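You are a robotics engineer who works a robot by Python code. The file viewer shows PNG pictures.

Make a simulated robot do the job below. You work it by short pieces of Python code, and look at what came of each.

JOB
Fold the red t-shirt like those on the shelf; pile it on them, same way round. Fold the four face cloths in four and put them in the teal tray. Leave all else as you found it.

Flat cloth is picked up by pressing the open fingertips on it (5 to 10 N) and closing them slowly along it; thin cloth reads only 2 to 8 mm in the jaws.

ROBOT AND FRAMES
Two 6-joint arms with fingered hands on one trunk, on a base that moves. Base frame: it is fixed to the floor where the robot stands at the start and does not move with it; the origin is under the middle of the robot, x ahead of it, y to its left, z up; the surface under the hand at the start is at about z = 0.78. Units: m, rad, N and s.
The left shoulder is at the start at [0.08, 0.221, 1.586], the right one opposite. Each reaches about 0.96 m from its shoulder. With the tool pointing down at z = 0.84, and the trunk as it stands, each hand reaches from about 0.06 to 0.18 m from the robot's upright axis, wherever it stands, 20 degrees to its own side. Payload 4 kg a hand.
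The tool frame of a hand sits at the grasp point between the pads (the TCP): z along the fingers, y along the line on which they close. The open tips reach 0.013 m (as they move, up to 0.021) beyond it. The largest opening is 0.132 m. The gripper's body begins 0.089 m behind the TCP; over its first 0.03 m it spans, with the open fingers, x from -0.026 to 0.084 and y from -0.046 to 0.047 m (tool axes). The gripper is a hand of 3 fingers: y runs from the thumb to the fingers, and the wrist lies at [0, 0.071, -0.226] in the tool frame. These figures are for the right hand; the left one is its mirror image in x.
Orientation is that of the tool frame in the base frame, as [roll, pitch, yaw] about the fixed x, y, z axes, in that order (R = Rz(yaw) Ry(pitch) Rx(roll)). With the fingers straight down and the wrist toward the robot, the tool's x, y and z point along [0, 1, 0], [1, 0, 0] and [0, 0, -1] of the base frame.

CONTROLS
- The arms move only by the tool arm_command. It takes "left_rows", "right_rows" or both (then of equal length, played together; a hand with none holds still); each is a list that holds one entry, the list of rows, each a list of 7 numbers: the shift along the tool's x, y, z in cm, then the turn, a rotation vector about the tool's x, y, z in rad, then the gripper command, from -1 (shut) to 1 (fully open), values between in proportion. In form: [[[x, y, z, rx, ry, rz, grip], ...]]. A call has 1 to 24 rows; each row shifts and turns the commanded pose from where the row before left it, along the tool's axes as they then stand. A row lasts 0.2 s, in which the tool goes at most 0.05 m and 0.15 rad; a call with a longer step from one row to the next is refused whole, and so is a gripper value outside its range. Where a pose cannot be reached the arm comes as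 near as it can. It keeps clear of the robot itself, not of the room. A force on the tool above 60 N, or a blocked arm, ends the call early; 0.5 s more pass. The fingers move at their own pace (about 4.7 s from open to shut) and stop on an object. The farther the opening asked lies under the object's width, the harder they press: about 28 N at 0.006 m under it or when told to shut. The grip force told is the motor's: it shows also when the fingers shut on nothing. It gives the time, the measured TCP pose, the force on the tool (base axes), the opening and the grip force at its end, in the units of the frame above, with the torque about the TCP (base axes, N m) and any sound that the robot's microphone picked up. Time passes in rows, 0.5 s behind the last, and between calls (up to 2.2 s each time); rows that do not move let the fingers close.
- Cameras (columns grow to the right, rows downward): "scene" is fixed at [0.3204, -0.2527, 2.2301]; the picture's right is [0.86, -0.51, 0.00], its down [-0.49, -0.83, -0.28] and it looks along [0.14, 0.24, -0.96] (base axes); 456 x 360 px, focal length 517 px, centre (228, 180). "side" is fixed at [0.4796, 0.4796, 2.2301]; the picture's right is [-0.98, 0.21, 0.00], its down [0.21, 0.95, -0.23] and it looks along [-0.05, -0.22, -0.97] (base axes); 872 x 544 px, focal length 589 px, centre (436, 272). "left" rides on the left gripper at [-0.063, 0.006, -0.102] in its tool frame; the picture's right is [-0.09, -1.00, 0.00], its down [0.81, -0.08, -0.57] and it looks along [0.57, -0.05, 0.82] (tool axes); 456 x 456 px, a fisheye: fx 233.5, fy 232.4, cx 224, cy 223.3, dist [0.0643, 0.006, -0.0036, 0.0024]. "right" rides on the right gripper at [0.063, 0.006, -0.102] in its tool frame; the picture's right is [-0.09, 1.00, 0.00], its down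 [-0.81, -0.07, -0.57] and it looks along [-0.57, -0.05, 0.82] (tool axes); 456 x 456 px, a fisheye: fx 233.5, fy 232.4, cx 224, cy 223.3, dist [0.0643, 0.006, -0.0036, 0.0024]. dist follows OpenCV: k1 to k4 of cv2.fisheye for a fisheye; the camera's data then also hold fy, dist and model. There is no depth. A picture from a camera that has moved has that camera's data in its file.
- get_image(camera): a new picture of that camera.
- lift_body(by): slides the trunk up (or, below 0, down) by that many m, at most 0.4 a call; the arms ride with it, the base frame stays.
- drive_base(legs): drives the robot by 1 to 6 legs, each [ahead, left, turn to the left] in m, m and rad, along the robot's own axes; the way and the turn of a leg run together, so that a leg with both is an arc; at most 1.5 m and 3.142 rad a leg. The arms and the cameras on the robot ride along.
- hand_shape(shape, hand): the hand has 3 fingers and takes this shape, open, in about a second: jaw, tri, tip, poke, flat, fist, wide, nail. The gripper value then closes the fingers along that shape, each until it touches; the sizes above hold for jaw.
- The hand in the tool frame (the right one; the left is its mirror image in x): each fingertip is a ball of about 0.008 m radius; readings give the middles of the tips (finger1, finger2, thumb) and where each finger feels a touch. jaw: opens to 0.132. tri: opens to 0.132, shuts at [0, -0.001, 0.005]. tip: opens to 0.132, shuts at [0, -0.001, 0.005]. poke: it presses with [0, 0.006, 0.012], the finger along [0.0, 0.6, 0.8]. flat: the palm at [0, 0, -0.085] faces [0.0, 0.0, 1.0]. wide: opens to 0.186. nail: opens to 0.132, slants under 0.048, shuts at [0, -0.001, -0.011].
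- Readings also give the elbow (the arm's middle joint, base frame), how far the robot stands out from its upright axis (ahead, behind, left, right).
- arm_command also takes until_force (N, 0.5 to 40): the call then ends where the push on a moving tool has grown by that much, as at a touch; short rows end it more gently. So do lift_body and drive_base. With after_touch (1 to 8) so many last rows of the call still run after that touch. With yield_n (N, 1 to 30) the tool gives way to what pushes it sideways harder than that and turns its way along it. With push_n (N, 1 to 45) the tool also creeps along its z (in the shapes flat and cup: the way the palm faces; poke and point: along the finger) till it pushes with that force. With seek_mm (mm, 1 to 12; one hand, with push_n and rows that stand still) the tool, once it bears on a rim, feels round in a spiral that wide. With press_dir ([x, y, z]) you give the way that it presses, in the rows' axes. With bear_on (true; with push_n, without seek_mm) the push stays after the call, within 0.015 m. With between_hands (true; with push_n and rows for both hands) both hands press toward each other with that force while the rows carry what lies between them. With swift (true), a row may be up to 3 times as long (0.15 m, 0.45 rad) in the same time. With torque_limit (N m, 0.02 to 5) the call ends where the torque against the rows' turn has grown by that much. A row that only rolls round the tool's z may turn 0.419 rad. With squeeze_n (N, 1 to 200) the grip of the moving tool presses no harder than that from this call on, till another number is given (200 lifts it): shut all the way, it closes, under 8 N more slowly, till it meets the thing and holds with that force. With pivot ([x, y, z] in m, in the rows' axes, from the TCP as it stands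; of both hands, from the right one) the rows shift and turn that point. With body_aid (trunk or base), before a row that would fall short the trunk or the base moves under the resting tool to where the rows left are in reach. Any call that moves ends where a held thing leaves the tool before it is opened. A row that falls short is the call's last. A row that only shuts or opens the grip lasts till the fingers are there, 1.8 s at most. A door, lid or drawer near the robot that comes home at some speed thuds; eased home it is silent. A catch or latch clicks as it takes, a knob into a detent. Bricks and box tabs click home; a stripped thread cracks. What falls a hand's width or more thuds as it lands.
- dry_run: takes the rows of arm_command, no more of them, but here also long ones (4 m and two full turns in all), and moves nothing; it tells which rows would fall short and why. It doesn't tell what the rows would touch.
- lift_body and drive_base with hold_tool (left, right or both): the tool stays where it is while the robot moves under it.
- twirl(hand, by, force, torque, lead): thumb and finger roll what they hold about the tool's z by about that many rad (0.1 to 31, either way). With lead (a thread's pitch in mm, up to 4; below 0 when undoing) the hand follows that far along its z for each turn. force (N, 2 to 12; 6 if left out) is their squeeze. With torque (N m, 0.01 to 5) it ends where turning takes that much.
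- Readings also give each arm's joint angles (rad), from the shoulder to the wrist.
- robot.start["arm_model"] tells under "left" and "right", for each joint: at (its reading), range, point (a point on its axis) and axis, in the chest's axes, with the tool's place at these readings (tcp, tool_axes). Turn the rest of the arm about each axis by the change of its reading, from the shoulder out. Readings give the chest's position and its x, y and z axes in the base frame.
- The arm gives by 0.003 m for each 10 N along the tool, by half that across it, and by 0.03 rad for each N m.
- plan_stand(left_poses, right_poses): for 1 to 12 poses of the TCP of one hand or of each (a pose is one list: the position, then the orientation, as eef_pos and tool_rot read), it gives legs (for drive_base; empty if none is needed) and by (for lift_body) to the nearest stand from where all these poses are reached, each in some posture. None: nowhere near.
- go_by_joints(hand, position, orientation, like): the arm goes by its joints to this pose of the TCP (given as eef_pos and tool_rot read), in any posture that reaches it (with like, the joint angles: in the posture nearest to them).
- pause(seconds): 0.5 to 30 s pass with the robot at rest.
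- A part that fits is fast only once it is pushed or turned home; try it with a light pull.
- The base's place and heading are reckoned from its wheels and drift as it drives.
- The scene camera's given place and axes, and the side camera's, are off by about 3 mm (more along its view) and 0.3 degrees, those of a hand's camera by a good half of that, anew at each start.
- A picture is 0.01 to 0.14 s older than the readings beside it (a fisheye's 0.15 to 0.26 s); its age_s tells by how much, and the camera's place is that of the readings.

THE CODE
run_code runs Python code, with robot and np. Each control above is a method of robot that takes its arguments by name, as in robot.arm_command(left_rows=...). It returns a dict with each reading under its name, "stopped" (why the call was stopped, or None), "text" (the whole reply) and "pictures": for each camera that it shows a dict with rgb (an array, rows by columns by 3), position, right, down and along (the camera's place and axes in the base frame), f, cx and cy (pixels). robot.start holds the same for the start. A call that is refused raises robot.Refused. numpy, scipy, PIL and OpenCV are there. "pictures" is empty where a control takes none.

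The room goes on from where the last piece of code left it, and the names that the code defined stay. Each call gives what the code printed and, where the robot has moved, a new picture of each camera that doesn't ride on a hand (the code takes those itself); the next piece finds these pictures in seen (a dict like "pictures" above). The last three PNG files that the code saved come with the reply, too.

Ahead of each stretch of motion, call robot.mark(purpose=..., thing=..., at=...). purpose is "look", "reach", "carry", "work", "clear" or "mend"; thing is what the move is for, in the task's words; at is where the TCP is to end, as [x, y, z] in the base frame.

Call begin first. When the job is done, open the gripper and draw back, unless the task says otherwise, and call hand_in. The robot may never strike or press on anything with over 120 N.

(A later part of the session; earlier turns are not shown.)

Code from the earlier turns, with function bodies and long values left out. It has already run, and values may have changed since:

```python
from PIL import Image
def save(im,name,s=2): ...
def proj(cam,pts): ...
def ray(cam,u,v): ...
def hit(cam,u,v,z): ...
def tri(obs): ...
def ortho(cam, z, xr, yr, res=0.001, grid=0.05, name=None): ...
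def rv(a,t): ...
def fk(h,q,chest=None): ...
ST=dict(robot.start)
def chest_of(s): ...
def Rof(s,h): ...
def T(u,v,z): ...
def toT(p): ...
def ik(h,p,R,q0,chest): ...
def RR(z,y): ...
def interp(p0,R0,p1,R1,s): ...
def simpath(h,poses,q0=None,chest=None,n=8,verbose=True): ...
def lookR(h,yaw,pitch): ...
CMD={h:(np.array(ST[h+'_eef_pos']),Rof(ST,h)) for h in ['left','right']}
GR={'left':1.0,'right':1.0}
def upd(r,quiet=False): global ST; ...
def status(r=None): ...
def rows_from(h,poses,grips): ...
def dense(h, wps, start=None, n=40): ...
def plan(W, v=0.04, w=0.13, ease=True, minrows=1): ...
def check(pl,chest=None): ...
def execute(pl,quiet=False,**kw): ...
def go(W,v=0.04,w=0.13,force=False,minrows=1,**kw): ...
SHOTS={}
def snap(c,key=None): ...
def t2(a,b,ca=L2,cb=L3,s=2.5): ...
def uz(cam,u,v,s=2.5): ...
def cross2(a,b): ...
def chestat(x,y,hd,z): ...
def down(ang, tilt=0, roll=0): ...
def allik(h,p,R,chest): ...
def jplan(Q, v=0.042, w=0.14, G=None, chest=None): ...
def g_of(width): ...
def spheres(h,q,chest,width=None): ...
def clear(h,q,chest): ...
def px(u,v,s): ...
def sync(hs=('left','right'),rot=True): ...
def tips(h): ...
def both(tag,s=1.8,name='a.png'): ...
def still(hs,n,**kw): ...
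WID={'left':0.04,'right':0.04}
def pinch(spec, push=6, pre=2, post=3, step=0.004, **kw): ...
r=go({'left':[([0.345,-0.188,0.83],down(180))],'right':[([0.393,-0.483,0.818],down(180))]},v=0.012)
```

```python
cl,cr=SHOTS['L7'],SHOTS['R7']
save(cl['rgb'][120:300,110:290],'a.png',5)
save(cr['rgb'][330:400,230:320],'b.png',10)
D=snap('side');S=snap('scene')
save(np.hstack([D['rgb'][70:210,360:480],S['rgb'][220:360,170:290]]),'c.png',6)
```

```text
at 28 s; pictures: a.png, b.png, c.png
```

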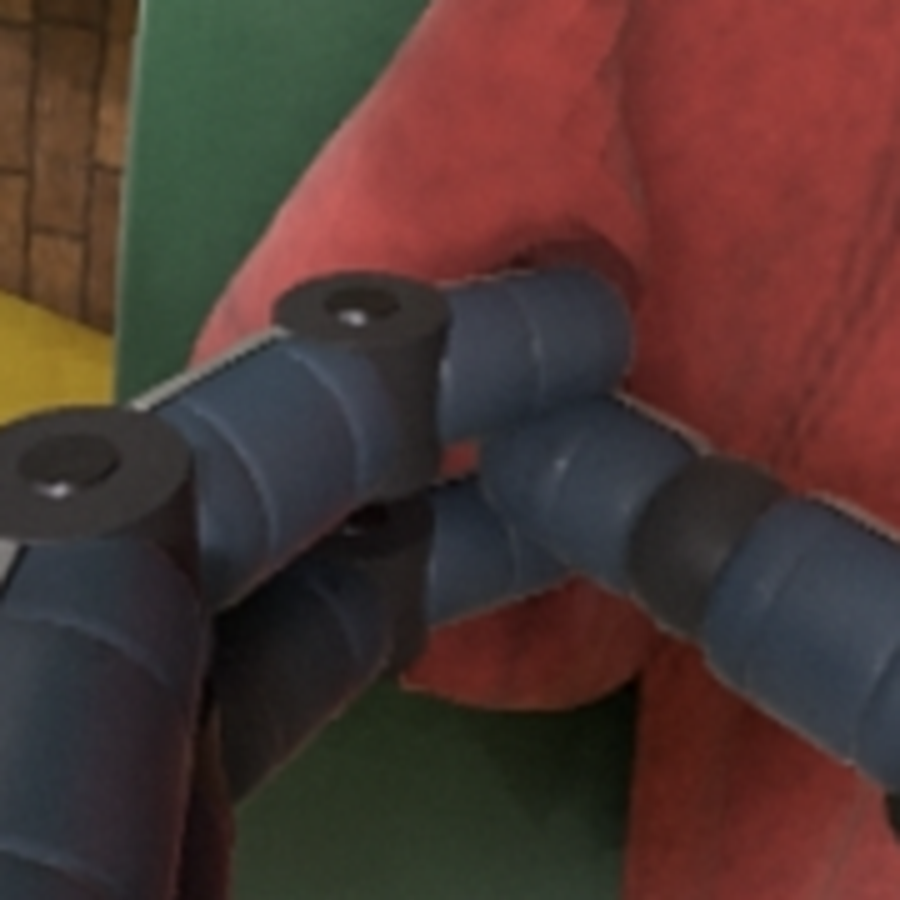

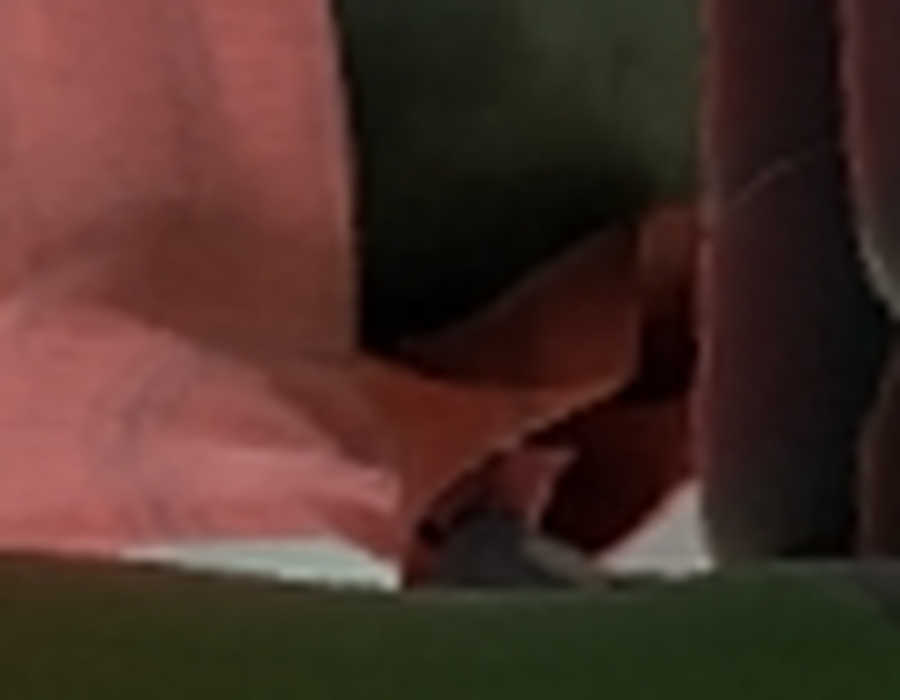

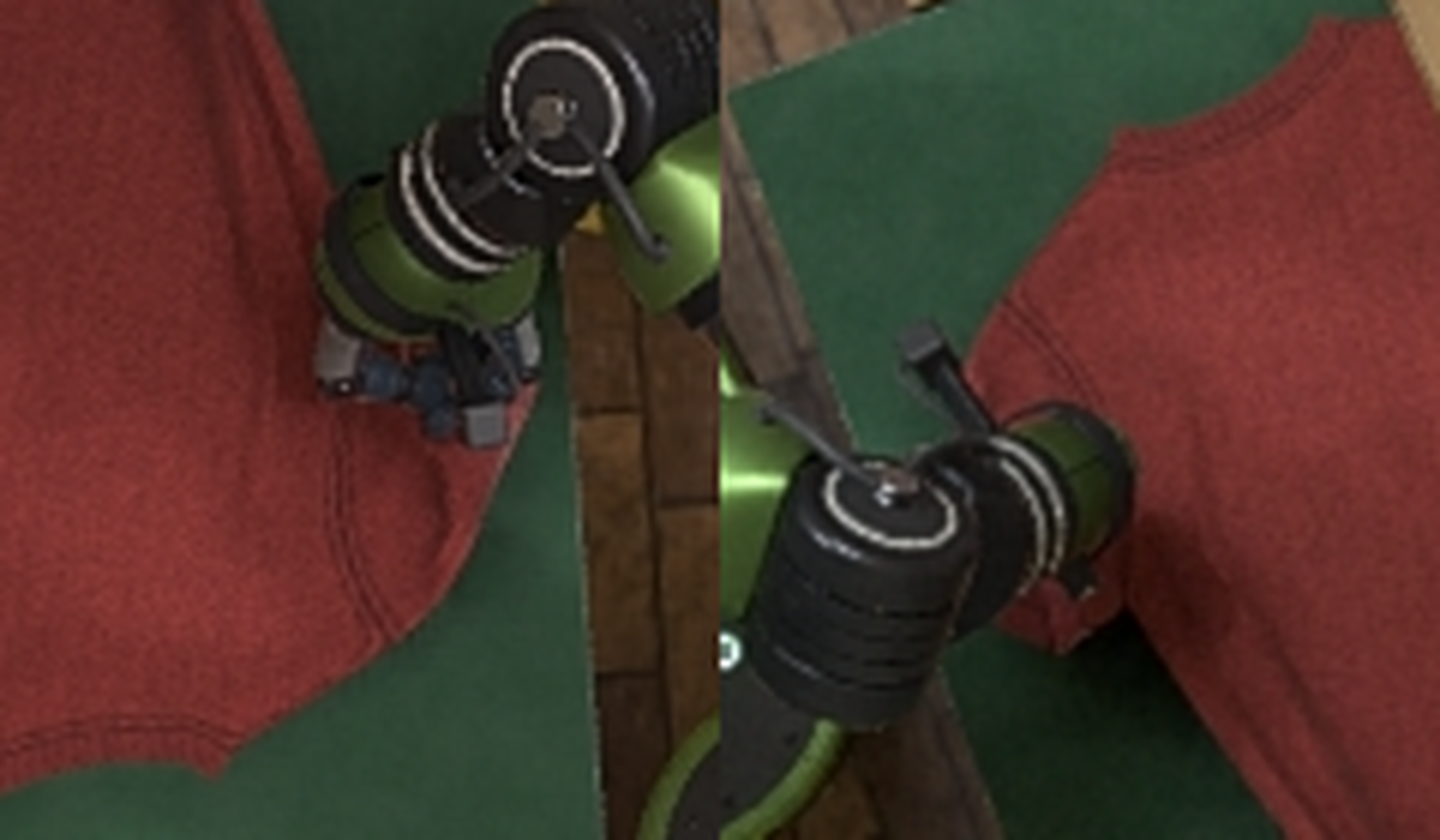

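```python
sync()
r=go({'left':[([0.375,-0.188,0.862],down(180)),([0.425,-0.188,0.876],down(180,roll=-6)),([0.485,-0.188,0.860],down(180,roll=-14)),([0.524,-0.188,0.818],down(180,roll=-20))],
      'right':[([0.407,-0.483,0.830],down(180)),([0.432,-0.483,0.838],down(180,roll=-6)),([0.460,-0.483,0.828],down(180,roll=-14)),([0.478,-0.483,0.809],down(180,roll=-20))]},v=0.022)
print(ST['left_fingertips'],ST['right_fingertips'])
both('8')
D=snap('side');S=snap('scene')
Image.fromarray(np.hstack([ortho(D,0.785,(0.25,0.65),(-0.6,0.0),0.0008,0.05),ortho(S,0.785,(0.25,0.65),(-0.6,0.0),0.0008,0.05)])).save('b.png')
```

```text
check left 11 rows err 0.0000 marg 0.42 jump 0.15 (0.008, 'wrist', 'shelf1') [-0.73  0.69  0.92 -0.24 -1.36 -2.39]
check right 11 rows err 0.0000 marg 0.41 jump 0.07 (0.024, 'wrist', 'shelf1') [ 0.57  0.3   1.53  0.19 -1.53  2.59]
t=30.2 stopped=stopped in row 7 (left hand): the held thing left the tool; the commanded pose is now the measured one chest z 1.342
  left [ 0.4575 -0.1879  0.8681] T [ 0.48  -0.117  0.868] dcmd [-66.5   0.1  50.1] drot 0.168 F [-0.9, 0.4, 0.5] w 0.0 gf 8.3 (0.044, 'wrist', 'shelf1')
  right [ 0.4469 -0.4831  0.8331] T [ 0.514 -0.411  0.833] dcmd [-31.1  -0.1  24.1] drot 0.171 F [-0.2, -0.2, 0.2] w 0.009 gf 28.1 (0.036, 'wrist', 'shelf1')
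[[-0.0112, 0.0021, 0.0031], [0.0117, 0.002, 0.0036], [0.0001, 0.001, -0.0013]] [[0.0119, 0.0065, 0.0029], [-0.012, 0.009, 0.0034], [-0.0001, -0.0041, -0.0015]]
at 30 s; pictures: scene, side, a.png, b.png
```

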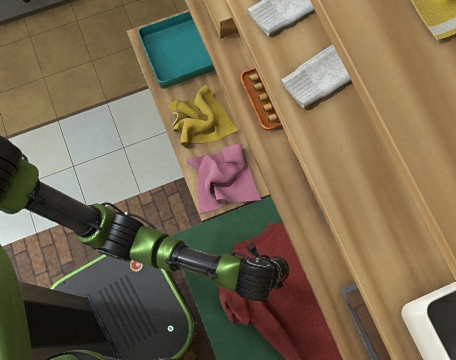

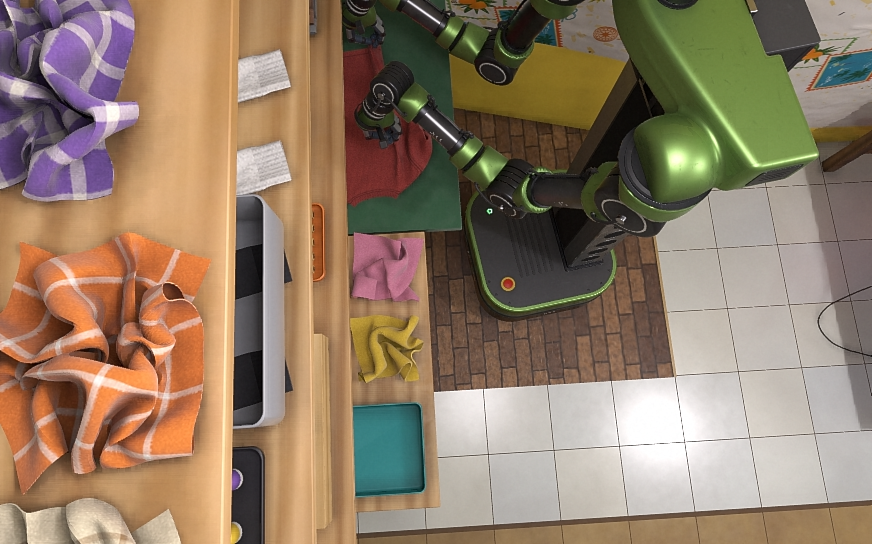

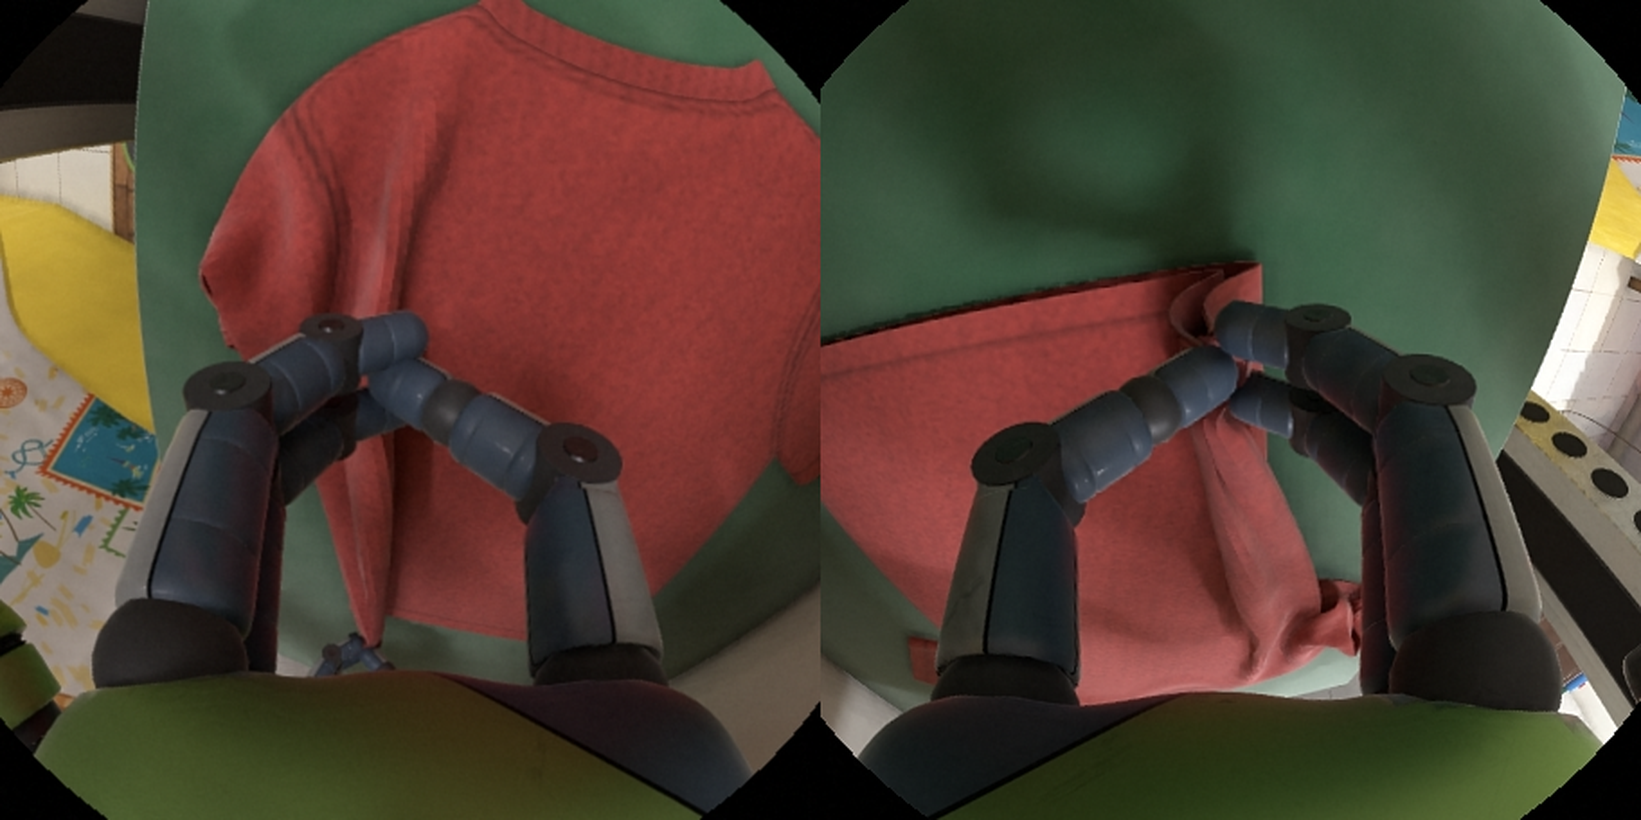

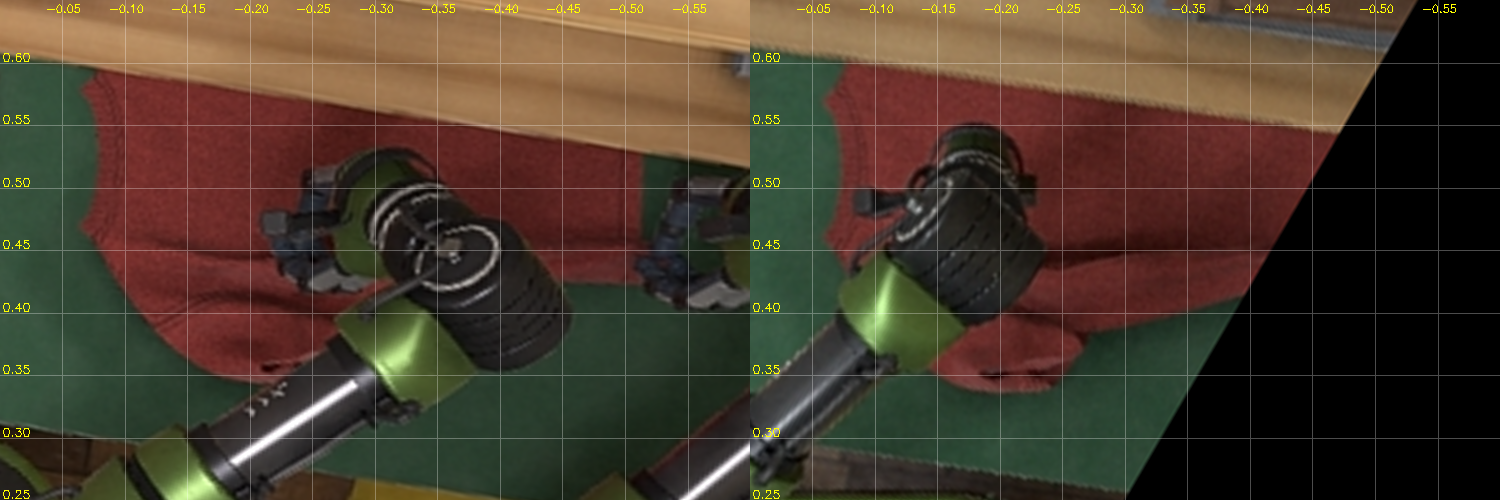

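```python
sync()
robot.mark(purpose='mend',thing='red t-shirt, near sleeve that slipped',at=[0.35,-0.19,0.87])
r=go({'left':[([0.35,-0.19,0.87],down(180),g_of(0.06))]},v=0.025,minrows=8)
WID['left']=0.06
cl,cr=both('9')
Image.fromarray(np.hstack([ortho(cl,0.79,(0.25,0.55),(-0.35,-0.02),0.0005,0.025),ortho(cr,0.79,(0.25,0.55),(-0.55,-0.1),0.0005,0.025)])).save('b.png')
D=snap('side');S=snap('scene')
save(np.hstack([D['rgb'][70:210,360:480],S['rgb'][220:360,170:290]]),'c.png',6)
```

```text
check left 8 rows err 0.0000 marg 0.37 jump 0.05 (0.052, 'wrist', 'shelf1') [-1.12  0.25  1.75 -0.62 -1.63 -2.18]
t=32.3 stopped=None chest z 1.342
  left [ 0.3511 -0.1896  0.8702] T [ 0.376 -0.135  0.87 ] dcmd [1.1 0.4 0.2] drot 0.005 F [-0.2, -0.1, -0.5] w 0.059 gf 0.0 (0.16, 'palm', 'table')
  right [ 0.4474 -0.4832  0.8327] T [ 0.515 -0.411  0.833] dcmd [ 0.5 -0.1 -0.4] drot 0.000 F [-0.2, 0.0, 1.0] w 0.009 gf 27.8 (0.037, 'wrist', 'shelf1')
at 32 s; pictures: scene, side, a.png, b.png, c.png
```

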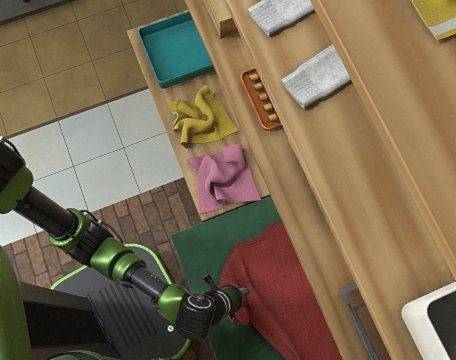

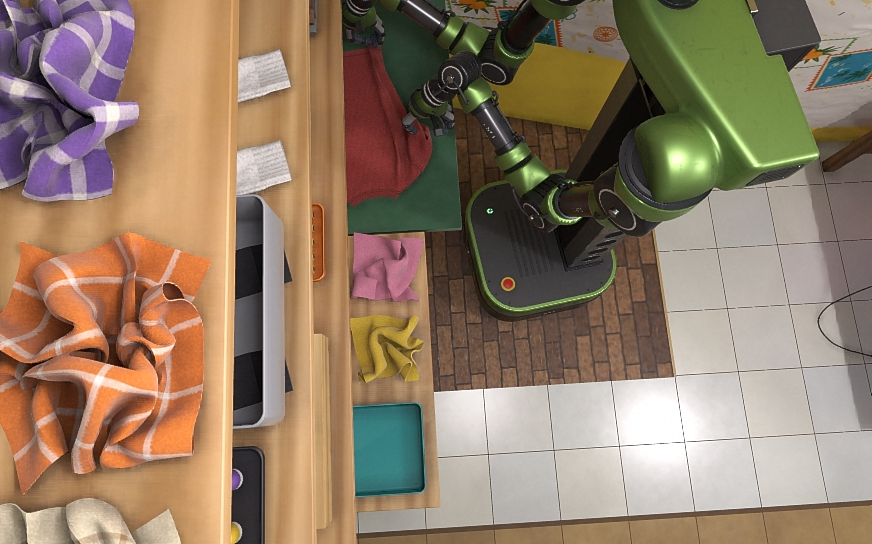

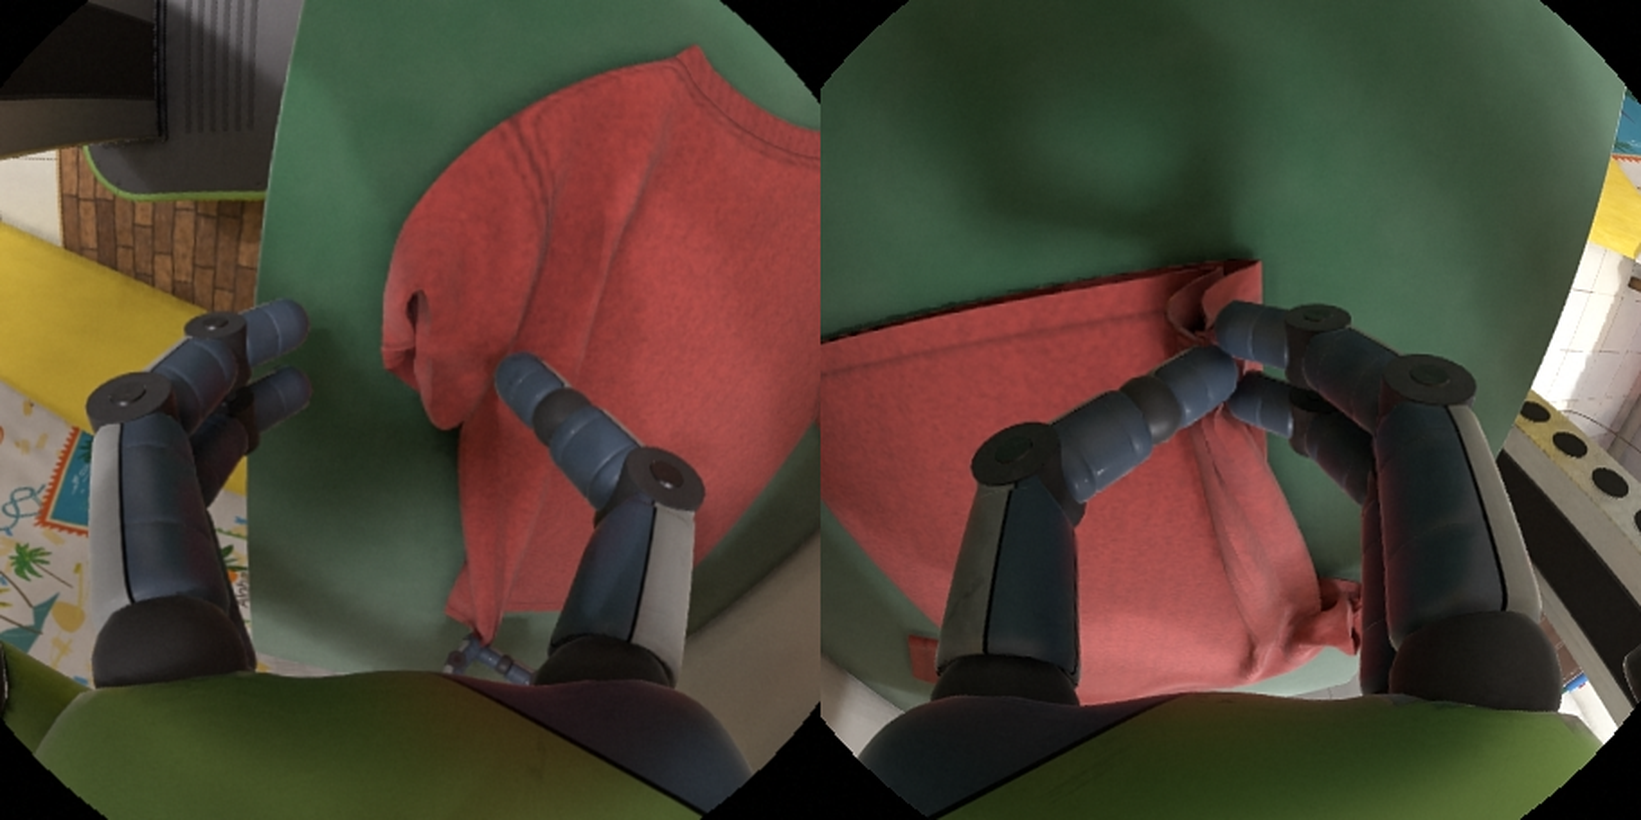

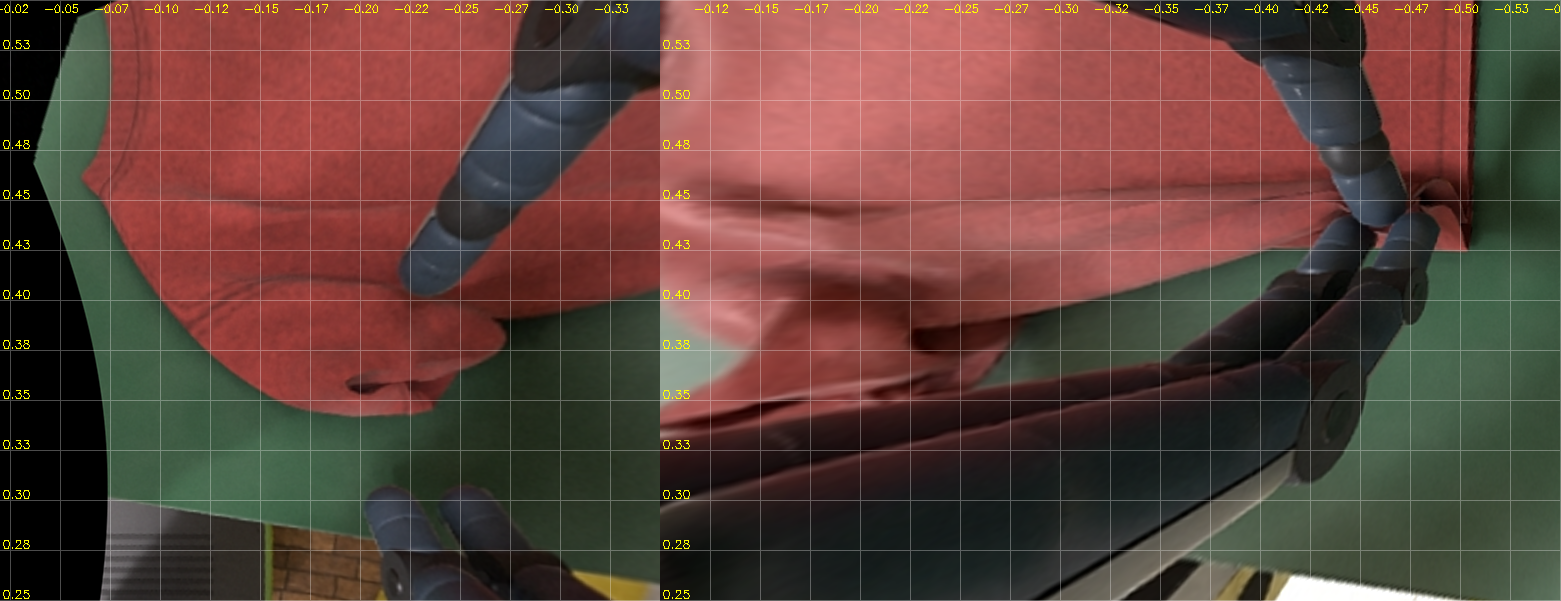

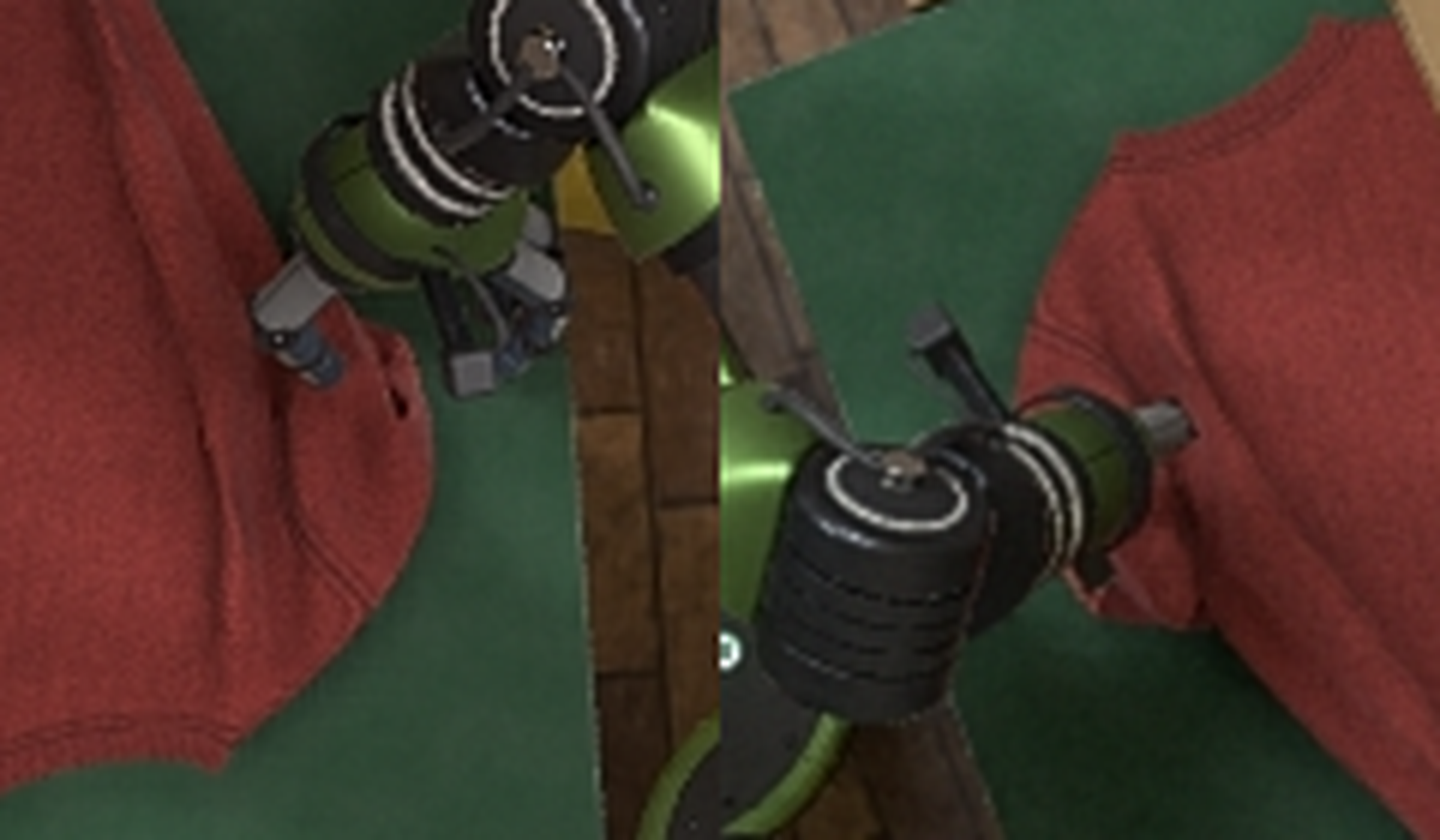

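```python
sync(['left'])
robot.mark(purpose='mend',thing='red t-shirt, near sleeve',at=[0.357,-0.21,0.795])
r=go({'left':[([0.357,-0.211,0.83],down(180),g_of(0.037)),([0.357,-0.211,0.803],down(180))]},v=0.02,minrows=6)
r=pinch({'left':-1},push=7,pre=5)
print(ST['left_fingertips'])
both('10');
```

```text
check left 6 rows err 0.0000 marg 0.39 jump 0.05 (0.093, 'palm', 'table') [-1.12  0.27  1.52 -0.62 -1.47 -2.06]
t=34.0 stopped=None chest z 1.342
  left [ 0.3562 -0.212   0.8027] T [ 0.384 -0.156  0.803] dcmd [-0.8 -1.  -0.3] drot 0.004 F [-0.6, -0.1, 0.0] w 0.0356 gf 0.0 (0.094, 'palm', 'table')
  right [ 0.4474 -0.4832  0.8327] T [ 0.515 -0.411  0.833] dcmd [ 0.5 -0.1 -0.4] drot 0.000 F [-0.2, -0.2, 0.6] w 0.009 gf 27.8 (0.037, 'wrist', 'shelf1')
t=37.9 stopped=None chest z 1.342
  left [ 0.3729 -0.2125  0.7912] T [ 0.4   -0.154  0.791] dcmd [0. 0. 0.] drot 0.003 F [-4.7, 0.5, 8.1] w 0.013 gf 27.4 (0.081, 'palm', 'table')
  right [ 0.4471 -0.4831  0.833 ] T [ 0.514 -0.411  0.833] dcmd [ 0.2  0.  -0.1] drot 0.001 F [-0.1, -0.2, 0.5] w 0.009 gf 27.9 (0.037, 'wrist', 'shelf1')
[[-0.0117, 0.0081, 0.0025], [0.0122, 0.0065, 0.002], [0.0005, -0.0055, -0.0023]]
at 38 s; pictures: scene, side, a.png
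```

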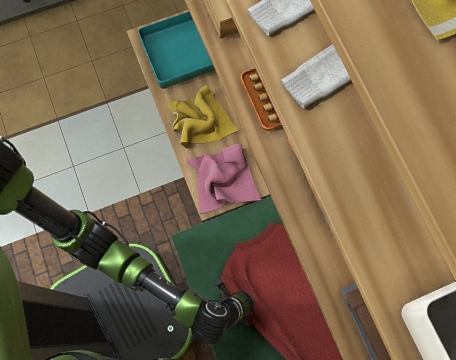

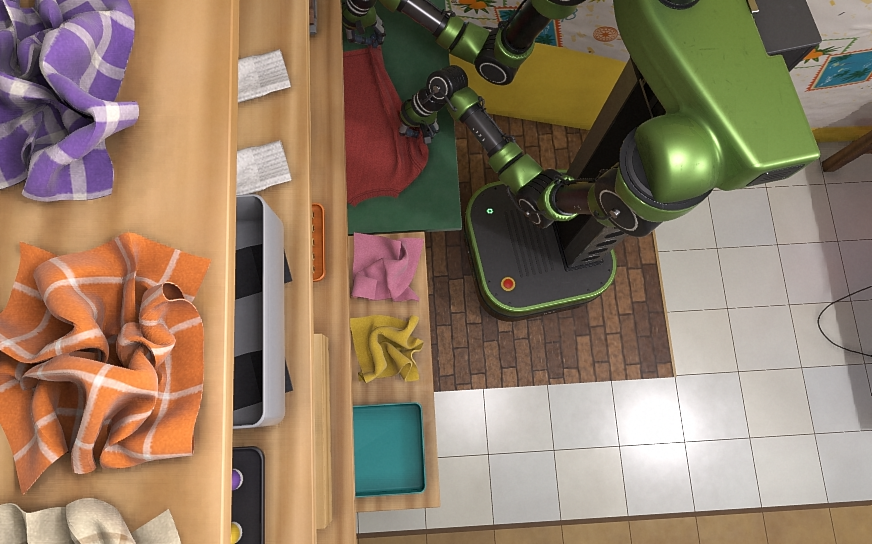

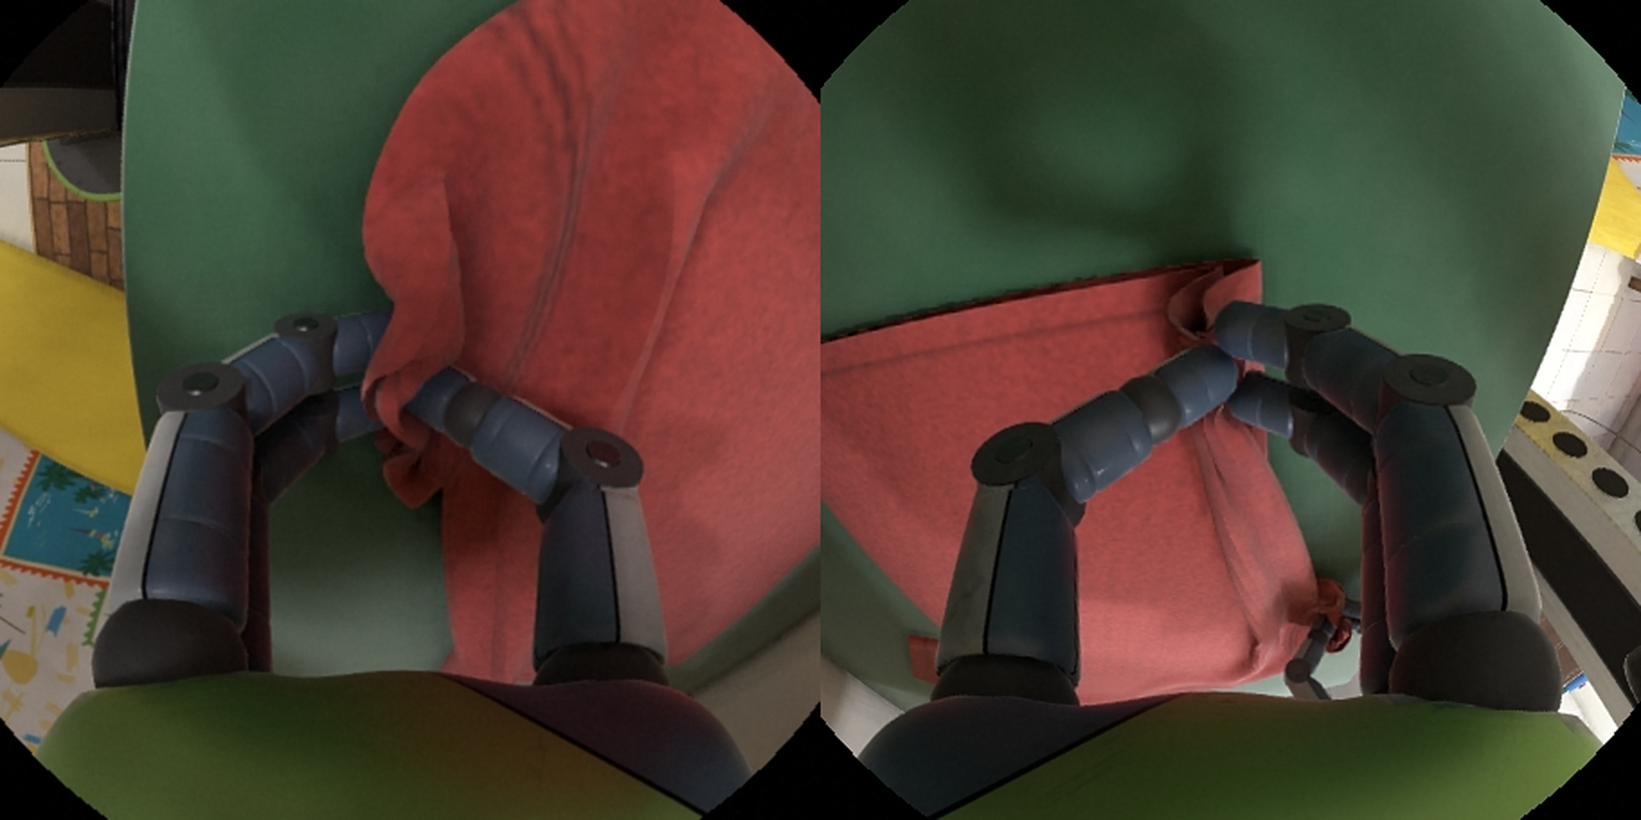

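```python
robot.mark(purpose='work',thing='red t-shirt, fold the near side in',at=[0.53,-0.19,0.815])
r=go({'left':[([0.372,-0.203,0.835],down(180)),([0.395,-0.192,0.872],down(180)),([0.445,-0.186,0.884],down(180)),([0.485,-0.186,0.868],down(180))]},v=0.02)
cl,cr=both('11')
D=snap('side');S=snap('scene')
Image.fromarray(np.hstack([ortho(D,0.785,(0.25,0.65),(-0.6,0.0),0.0008,0.05),ortho(S,0.785,(0.25,0.65),(-0.6,0.0),0.0008,0.05)])).save('b.png')
```

```text
check left 11 rows err 0.0000 marg 0.44 jump 0.06 (0.059, 'wrist', 'shelf1') [-0.88  0.43  1.47 -0.52 -1.44 -2.31]
t=40.6 stopped=None chest z 1.342
  left [ 0.4853 -0.1853  0.8645] T [ 0.508 -0.111  0.864] dcmd [ 0.3  0.7 -3.5] drot 0.006 F [-0.8, -1.1, -0.4] w 0.0115 gf 28.2 (0.063, 'wrist', 'shelf1')
  right [ 0.4475 -0.4832  0.8328] T [ 0.515 -0.411  0.833] dcmd [ 0.6 -0.1 -0.3] drot 0.000 F [-0.2, 0.1, 0.6] w 0.009 gf 28.5 (0.036, 'wrist', 'shelf1')
at 41 s; pictures: scene, side, a.png, b.png
```

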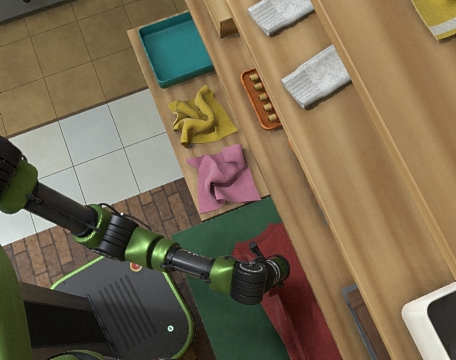

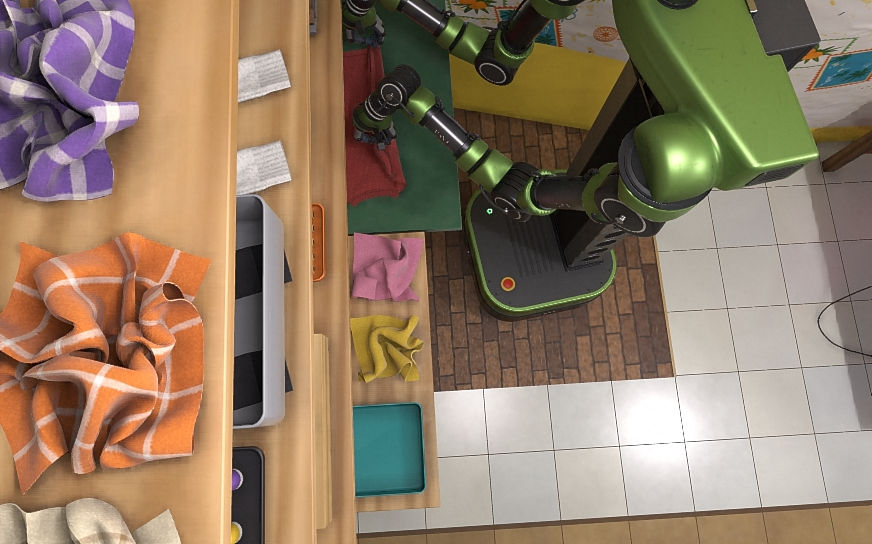

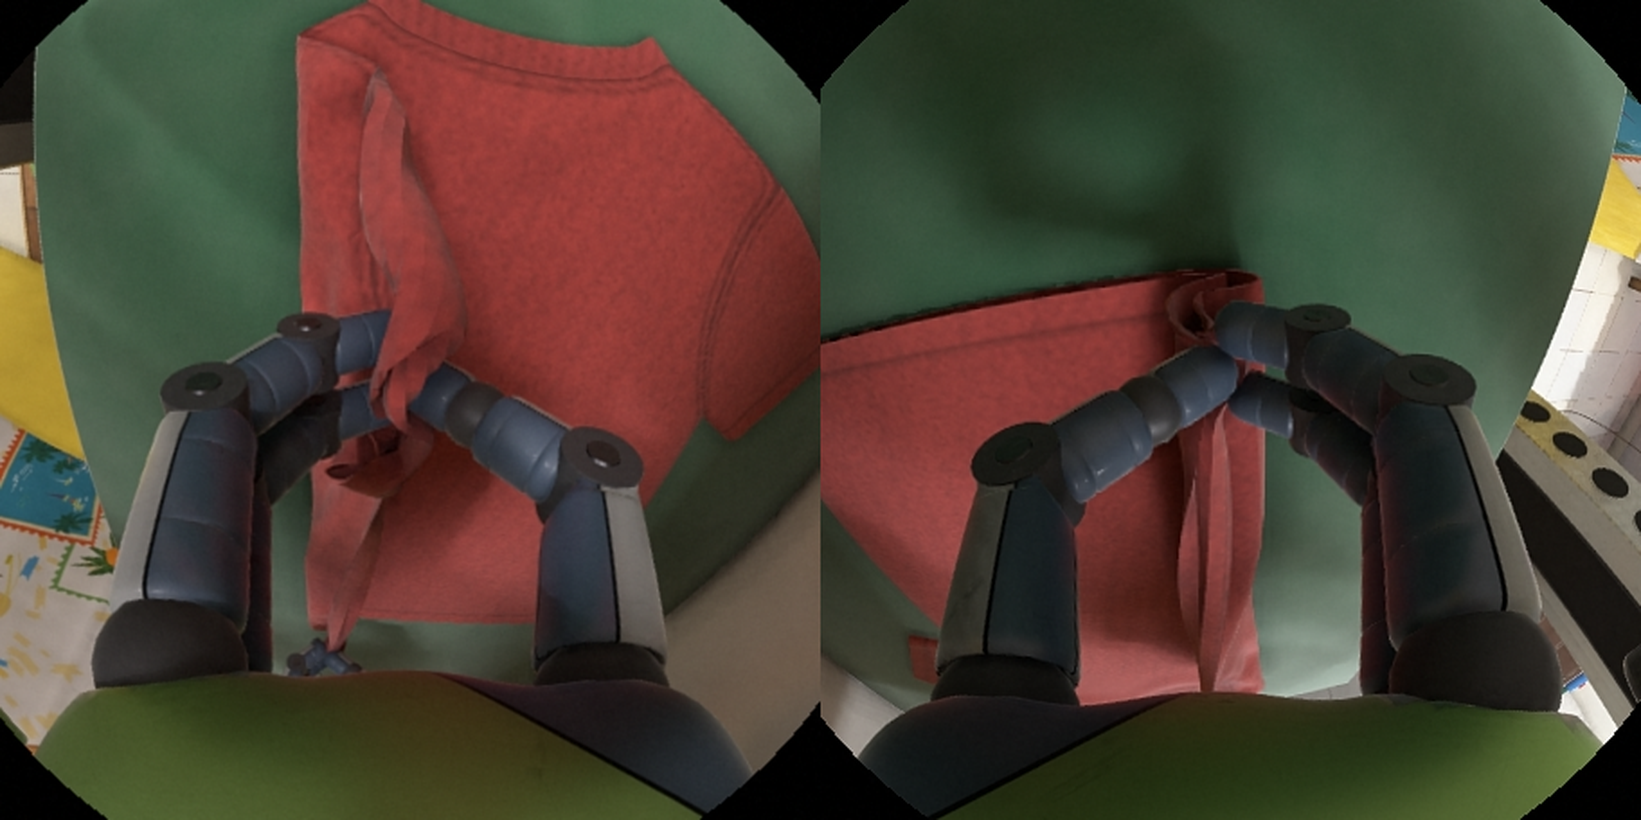

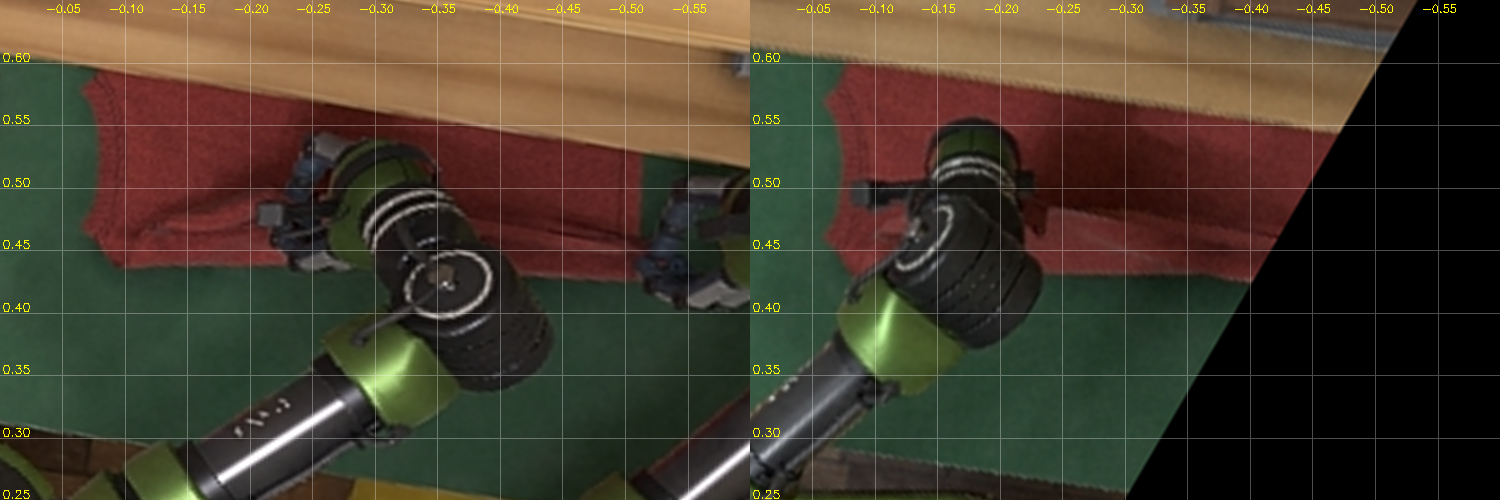

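```python
sync()
r=go({'left':[([0.518,-0.186,0.843],down(180,roll=-6)),([0.543,-0.186,0.811],down(180,roll=-14))],
      'right':[([0.468,-0.483,0.823],down(180,roll=-15)),([0.484,-0.483,0.806],down(180,roll=-22))]},v=0.018)
cl,cr=both('12')
D=snap('side');S=snap('scene')
Image.fromarray(np.hstack([ortho(D,0.785,(0.25,0.65),(-0.6,0.0),0.0008,0.05),ortho(S,0.785,(0.25,0.65),(-0.6,0.0),0.0008,0.05)])).save('b.png')
```

```text
check left 6 rows err 0.0000 marg 0.59 jump 0.13 (0.023, 'wrist', 'shelf1') [-0.74  0.67  0.94 -0.31 -1.28 -2.37]
check right 6 rows err 0.0000 marg 0.40 jump 0.07 (0.025, 'wrist', 'shelf1') [ 0.55  0.33  1.48  0.16 -1.54  2.6 ]
t=42.6 stopped=None chest z 1.342
  left [ 0.5432 -0.1865  0.8114] T [ 0.565 -0.103  0.811] dcmd [ 0.2 -0.5  0.4] drot 0.002 F [-1.6, -0.2, 0.4] w 0.0112 gf 28.0 (0.033, 'wrist', 'shelf1')
  right [ 0.4837 -0.4827  0.8068] T [ 0.55  -0.405  0.807] dcmd [-0.3  0.3  0.8] drot 0.003 F [-0.2, -0.7, 1.3] w 0.009 gf 28.1 (0.037, 'wrist', 'shelf1')
at 43 s; pictures: scene, side, a.png, b.png
```

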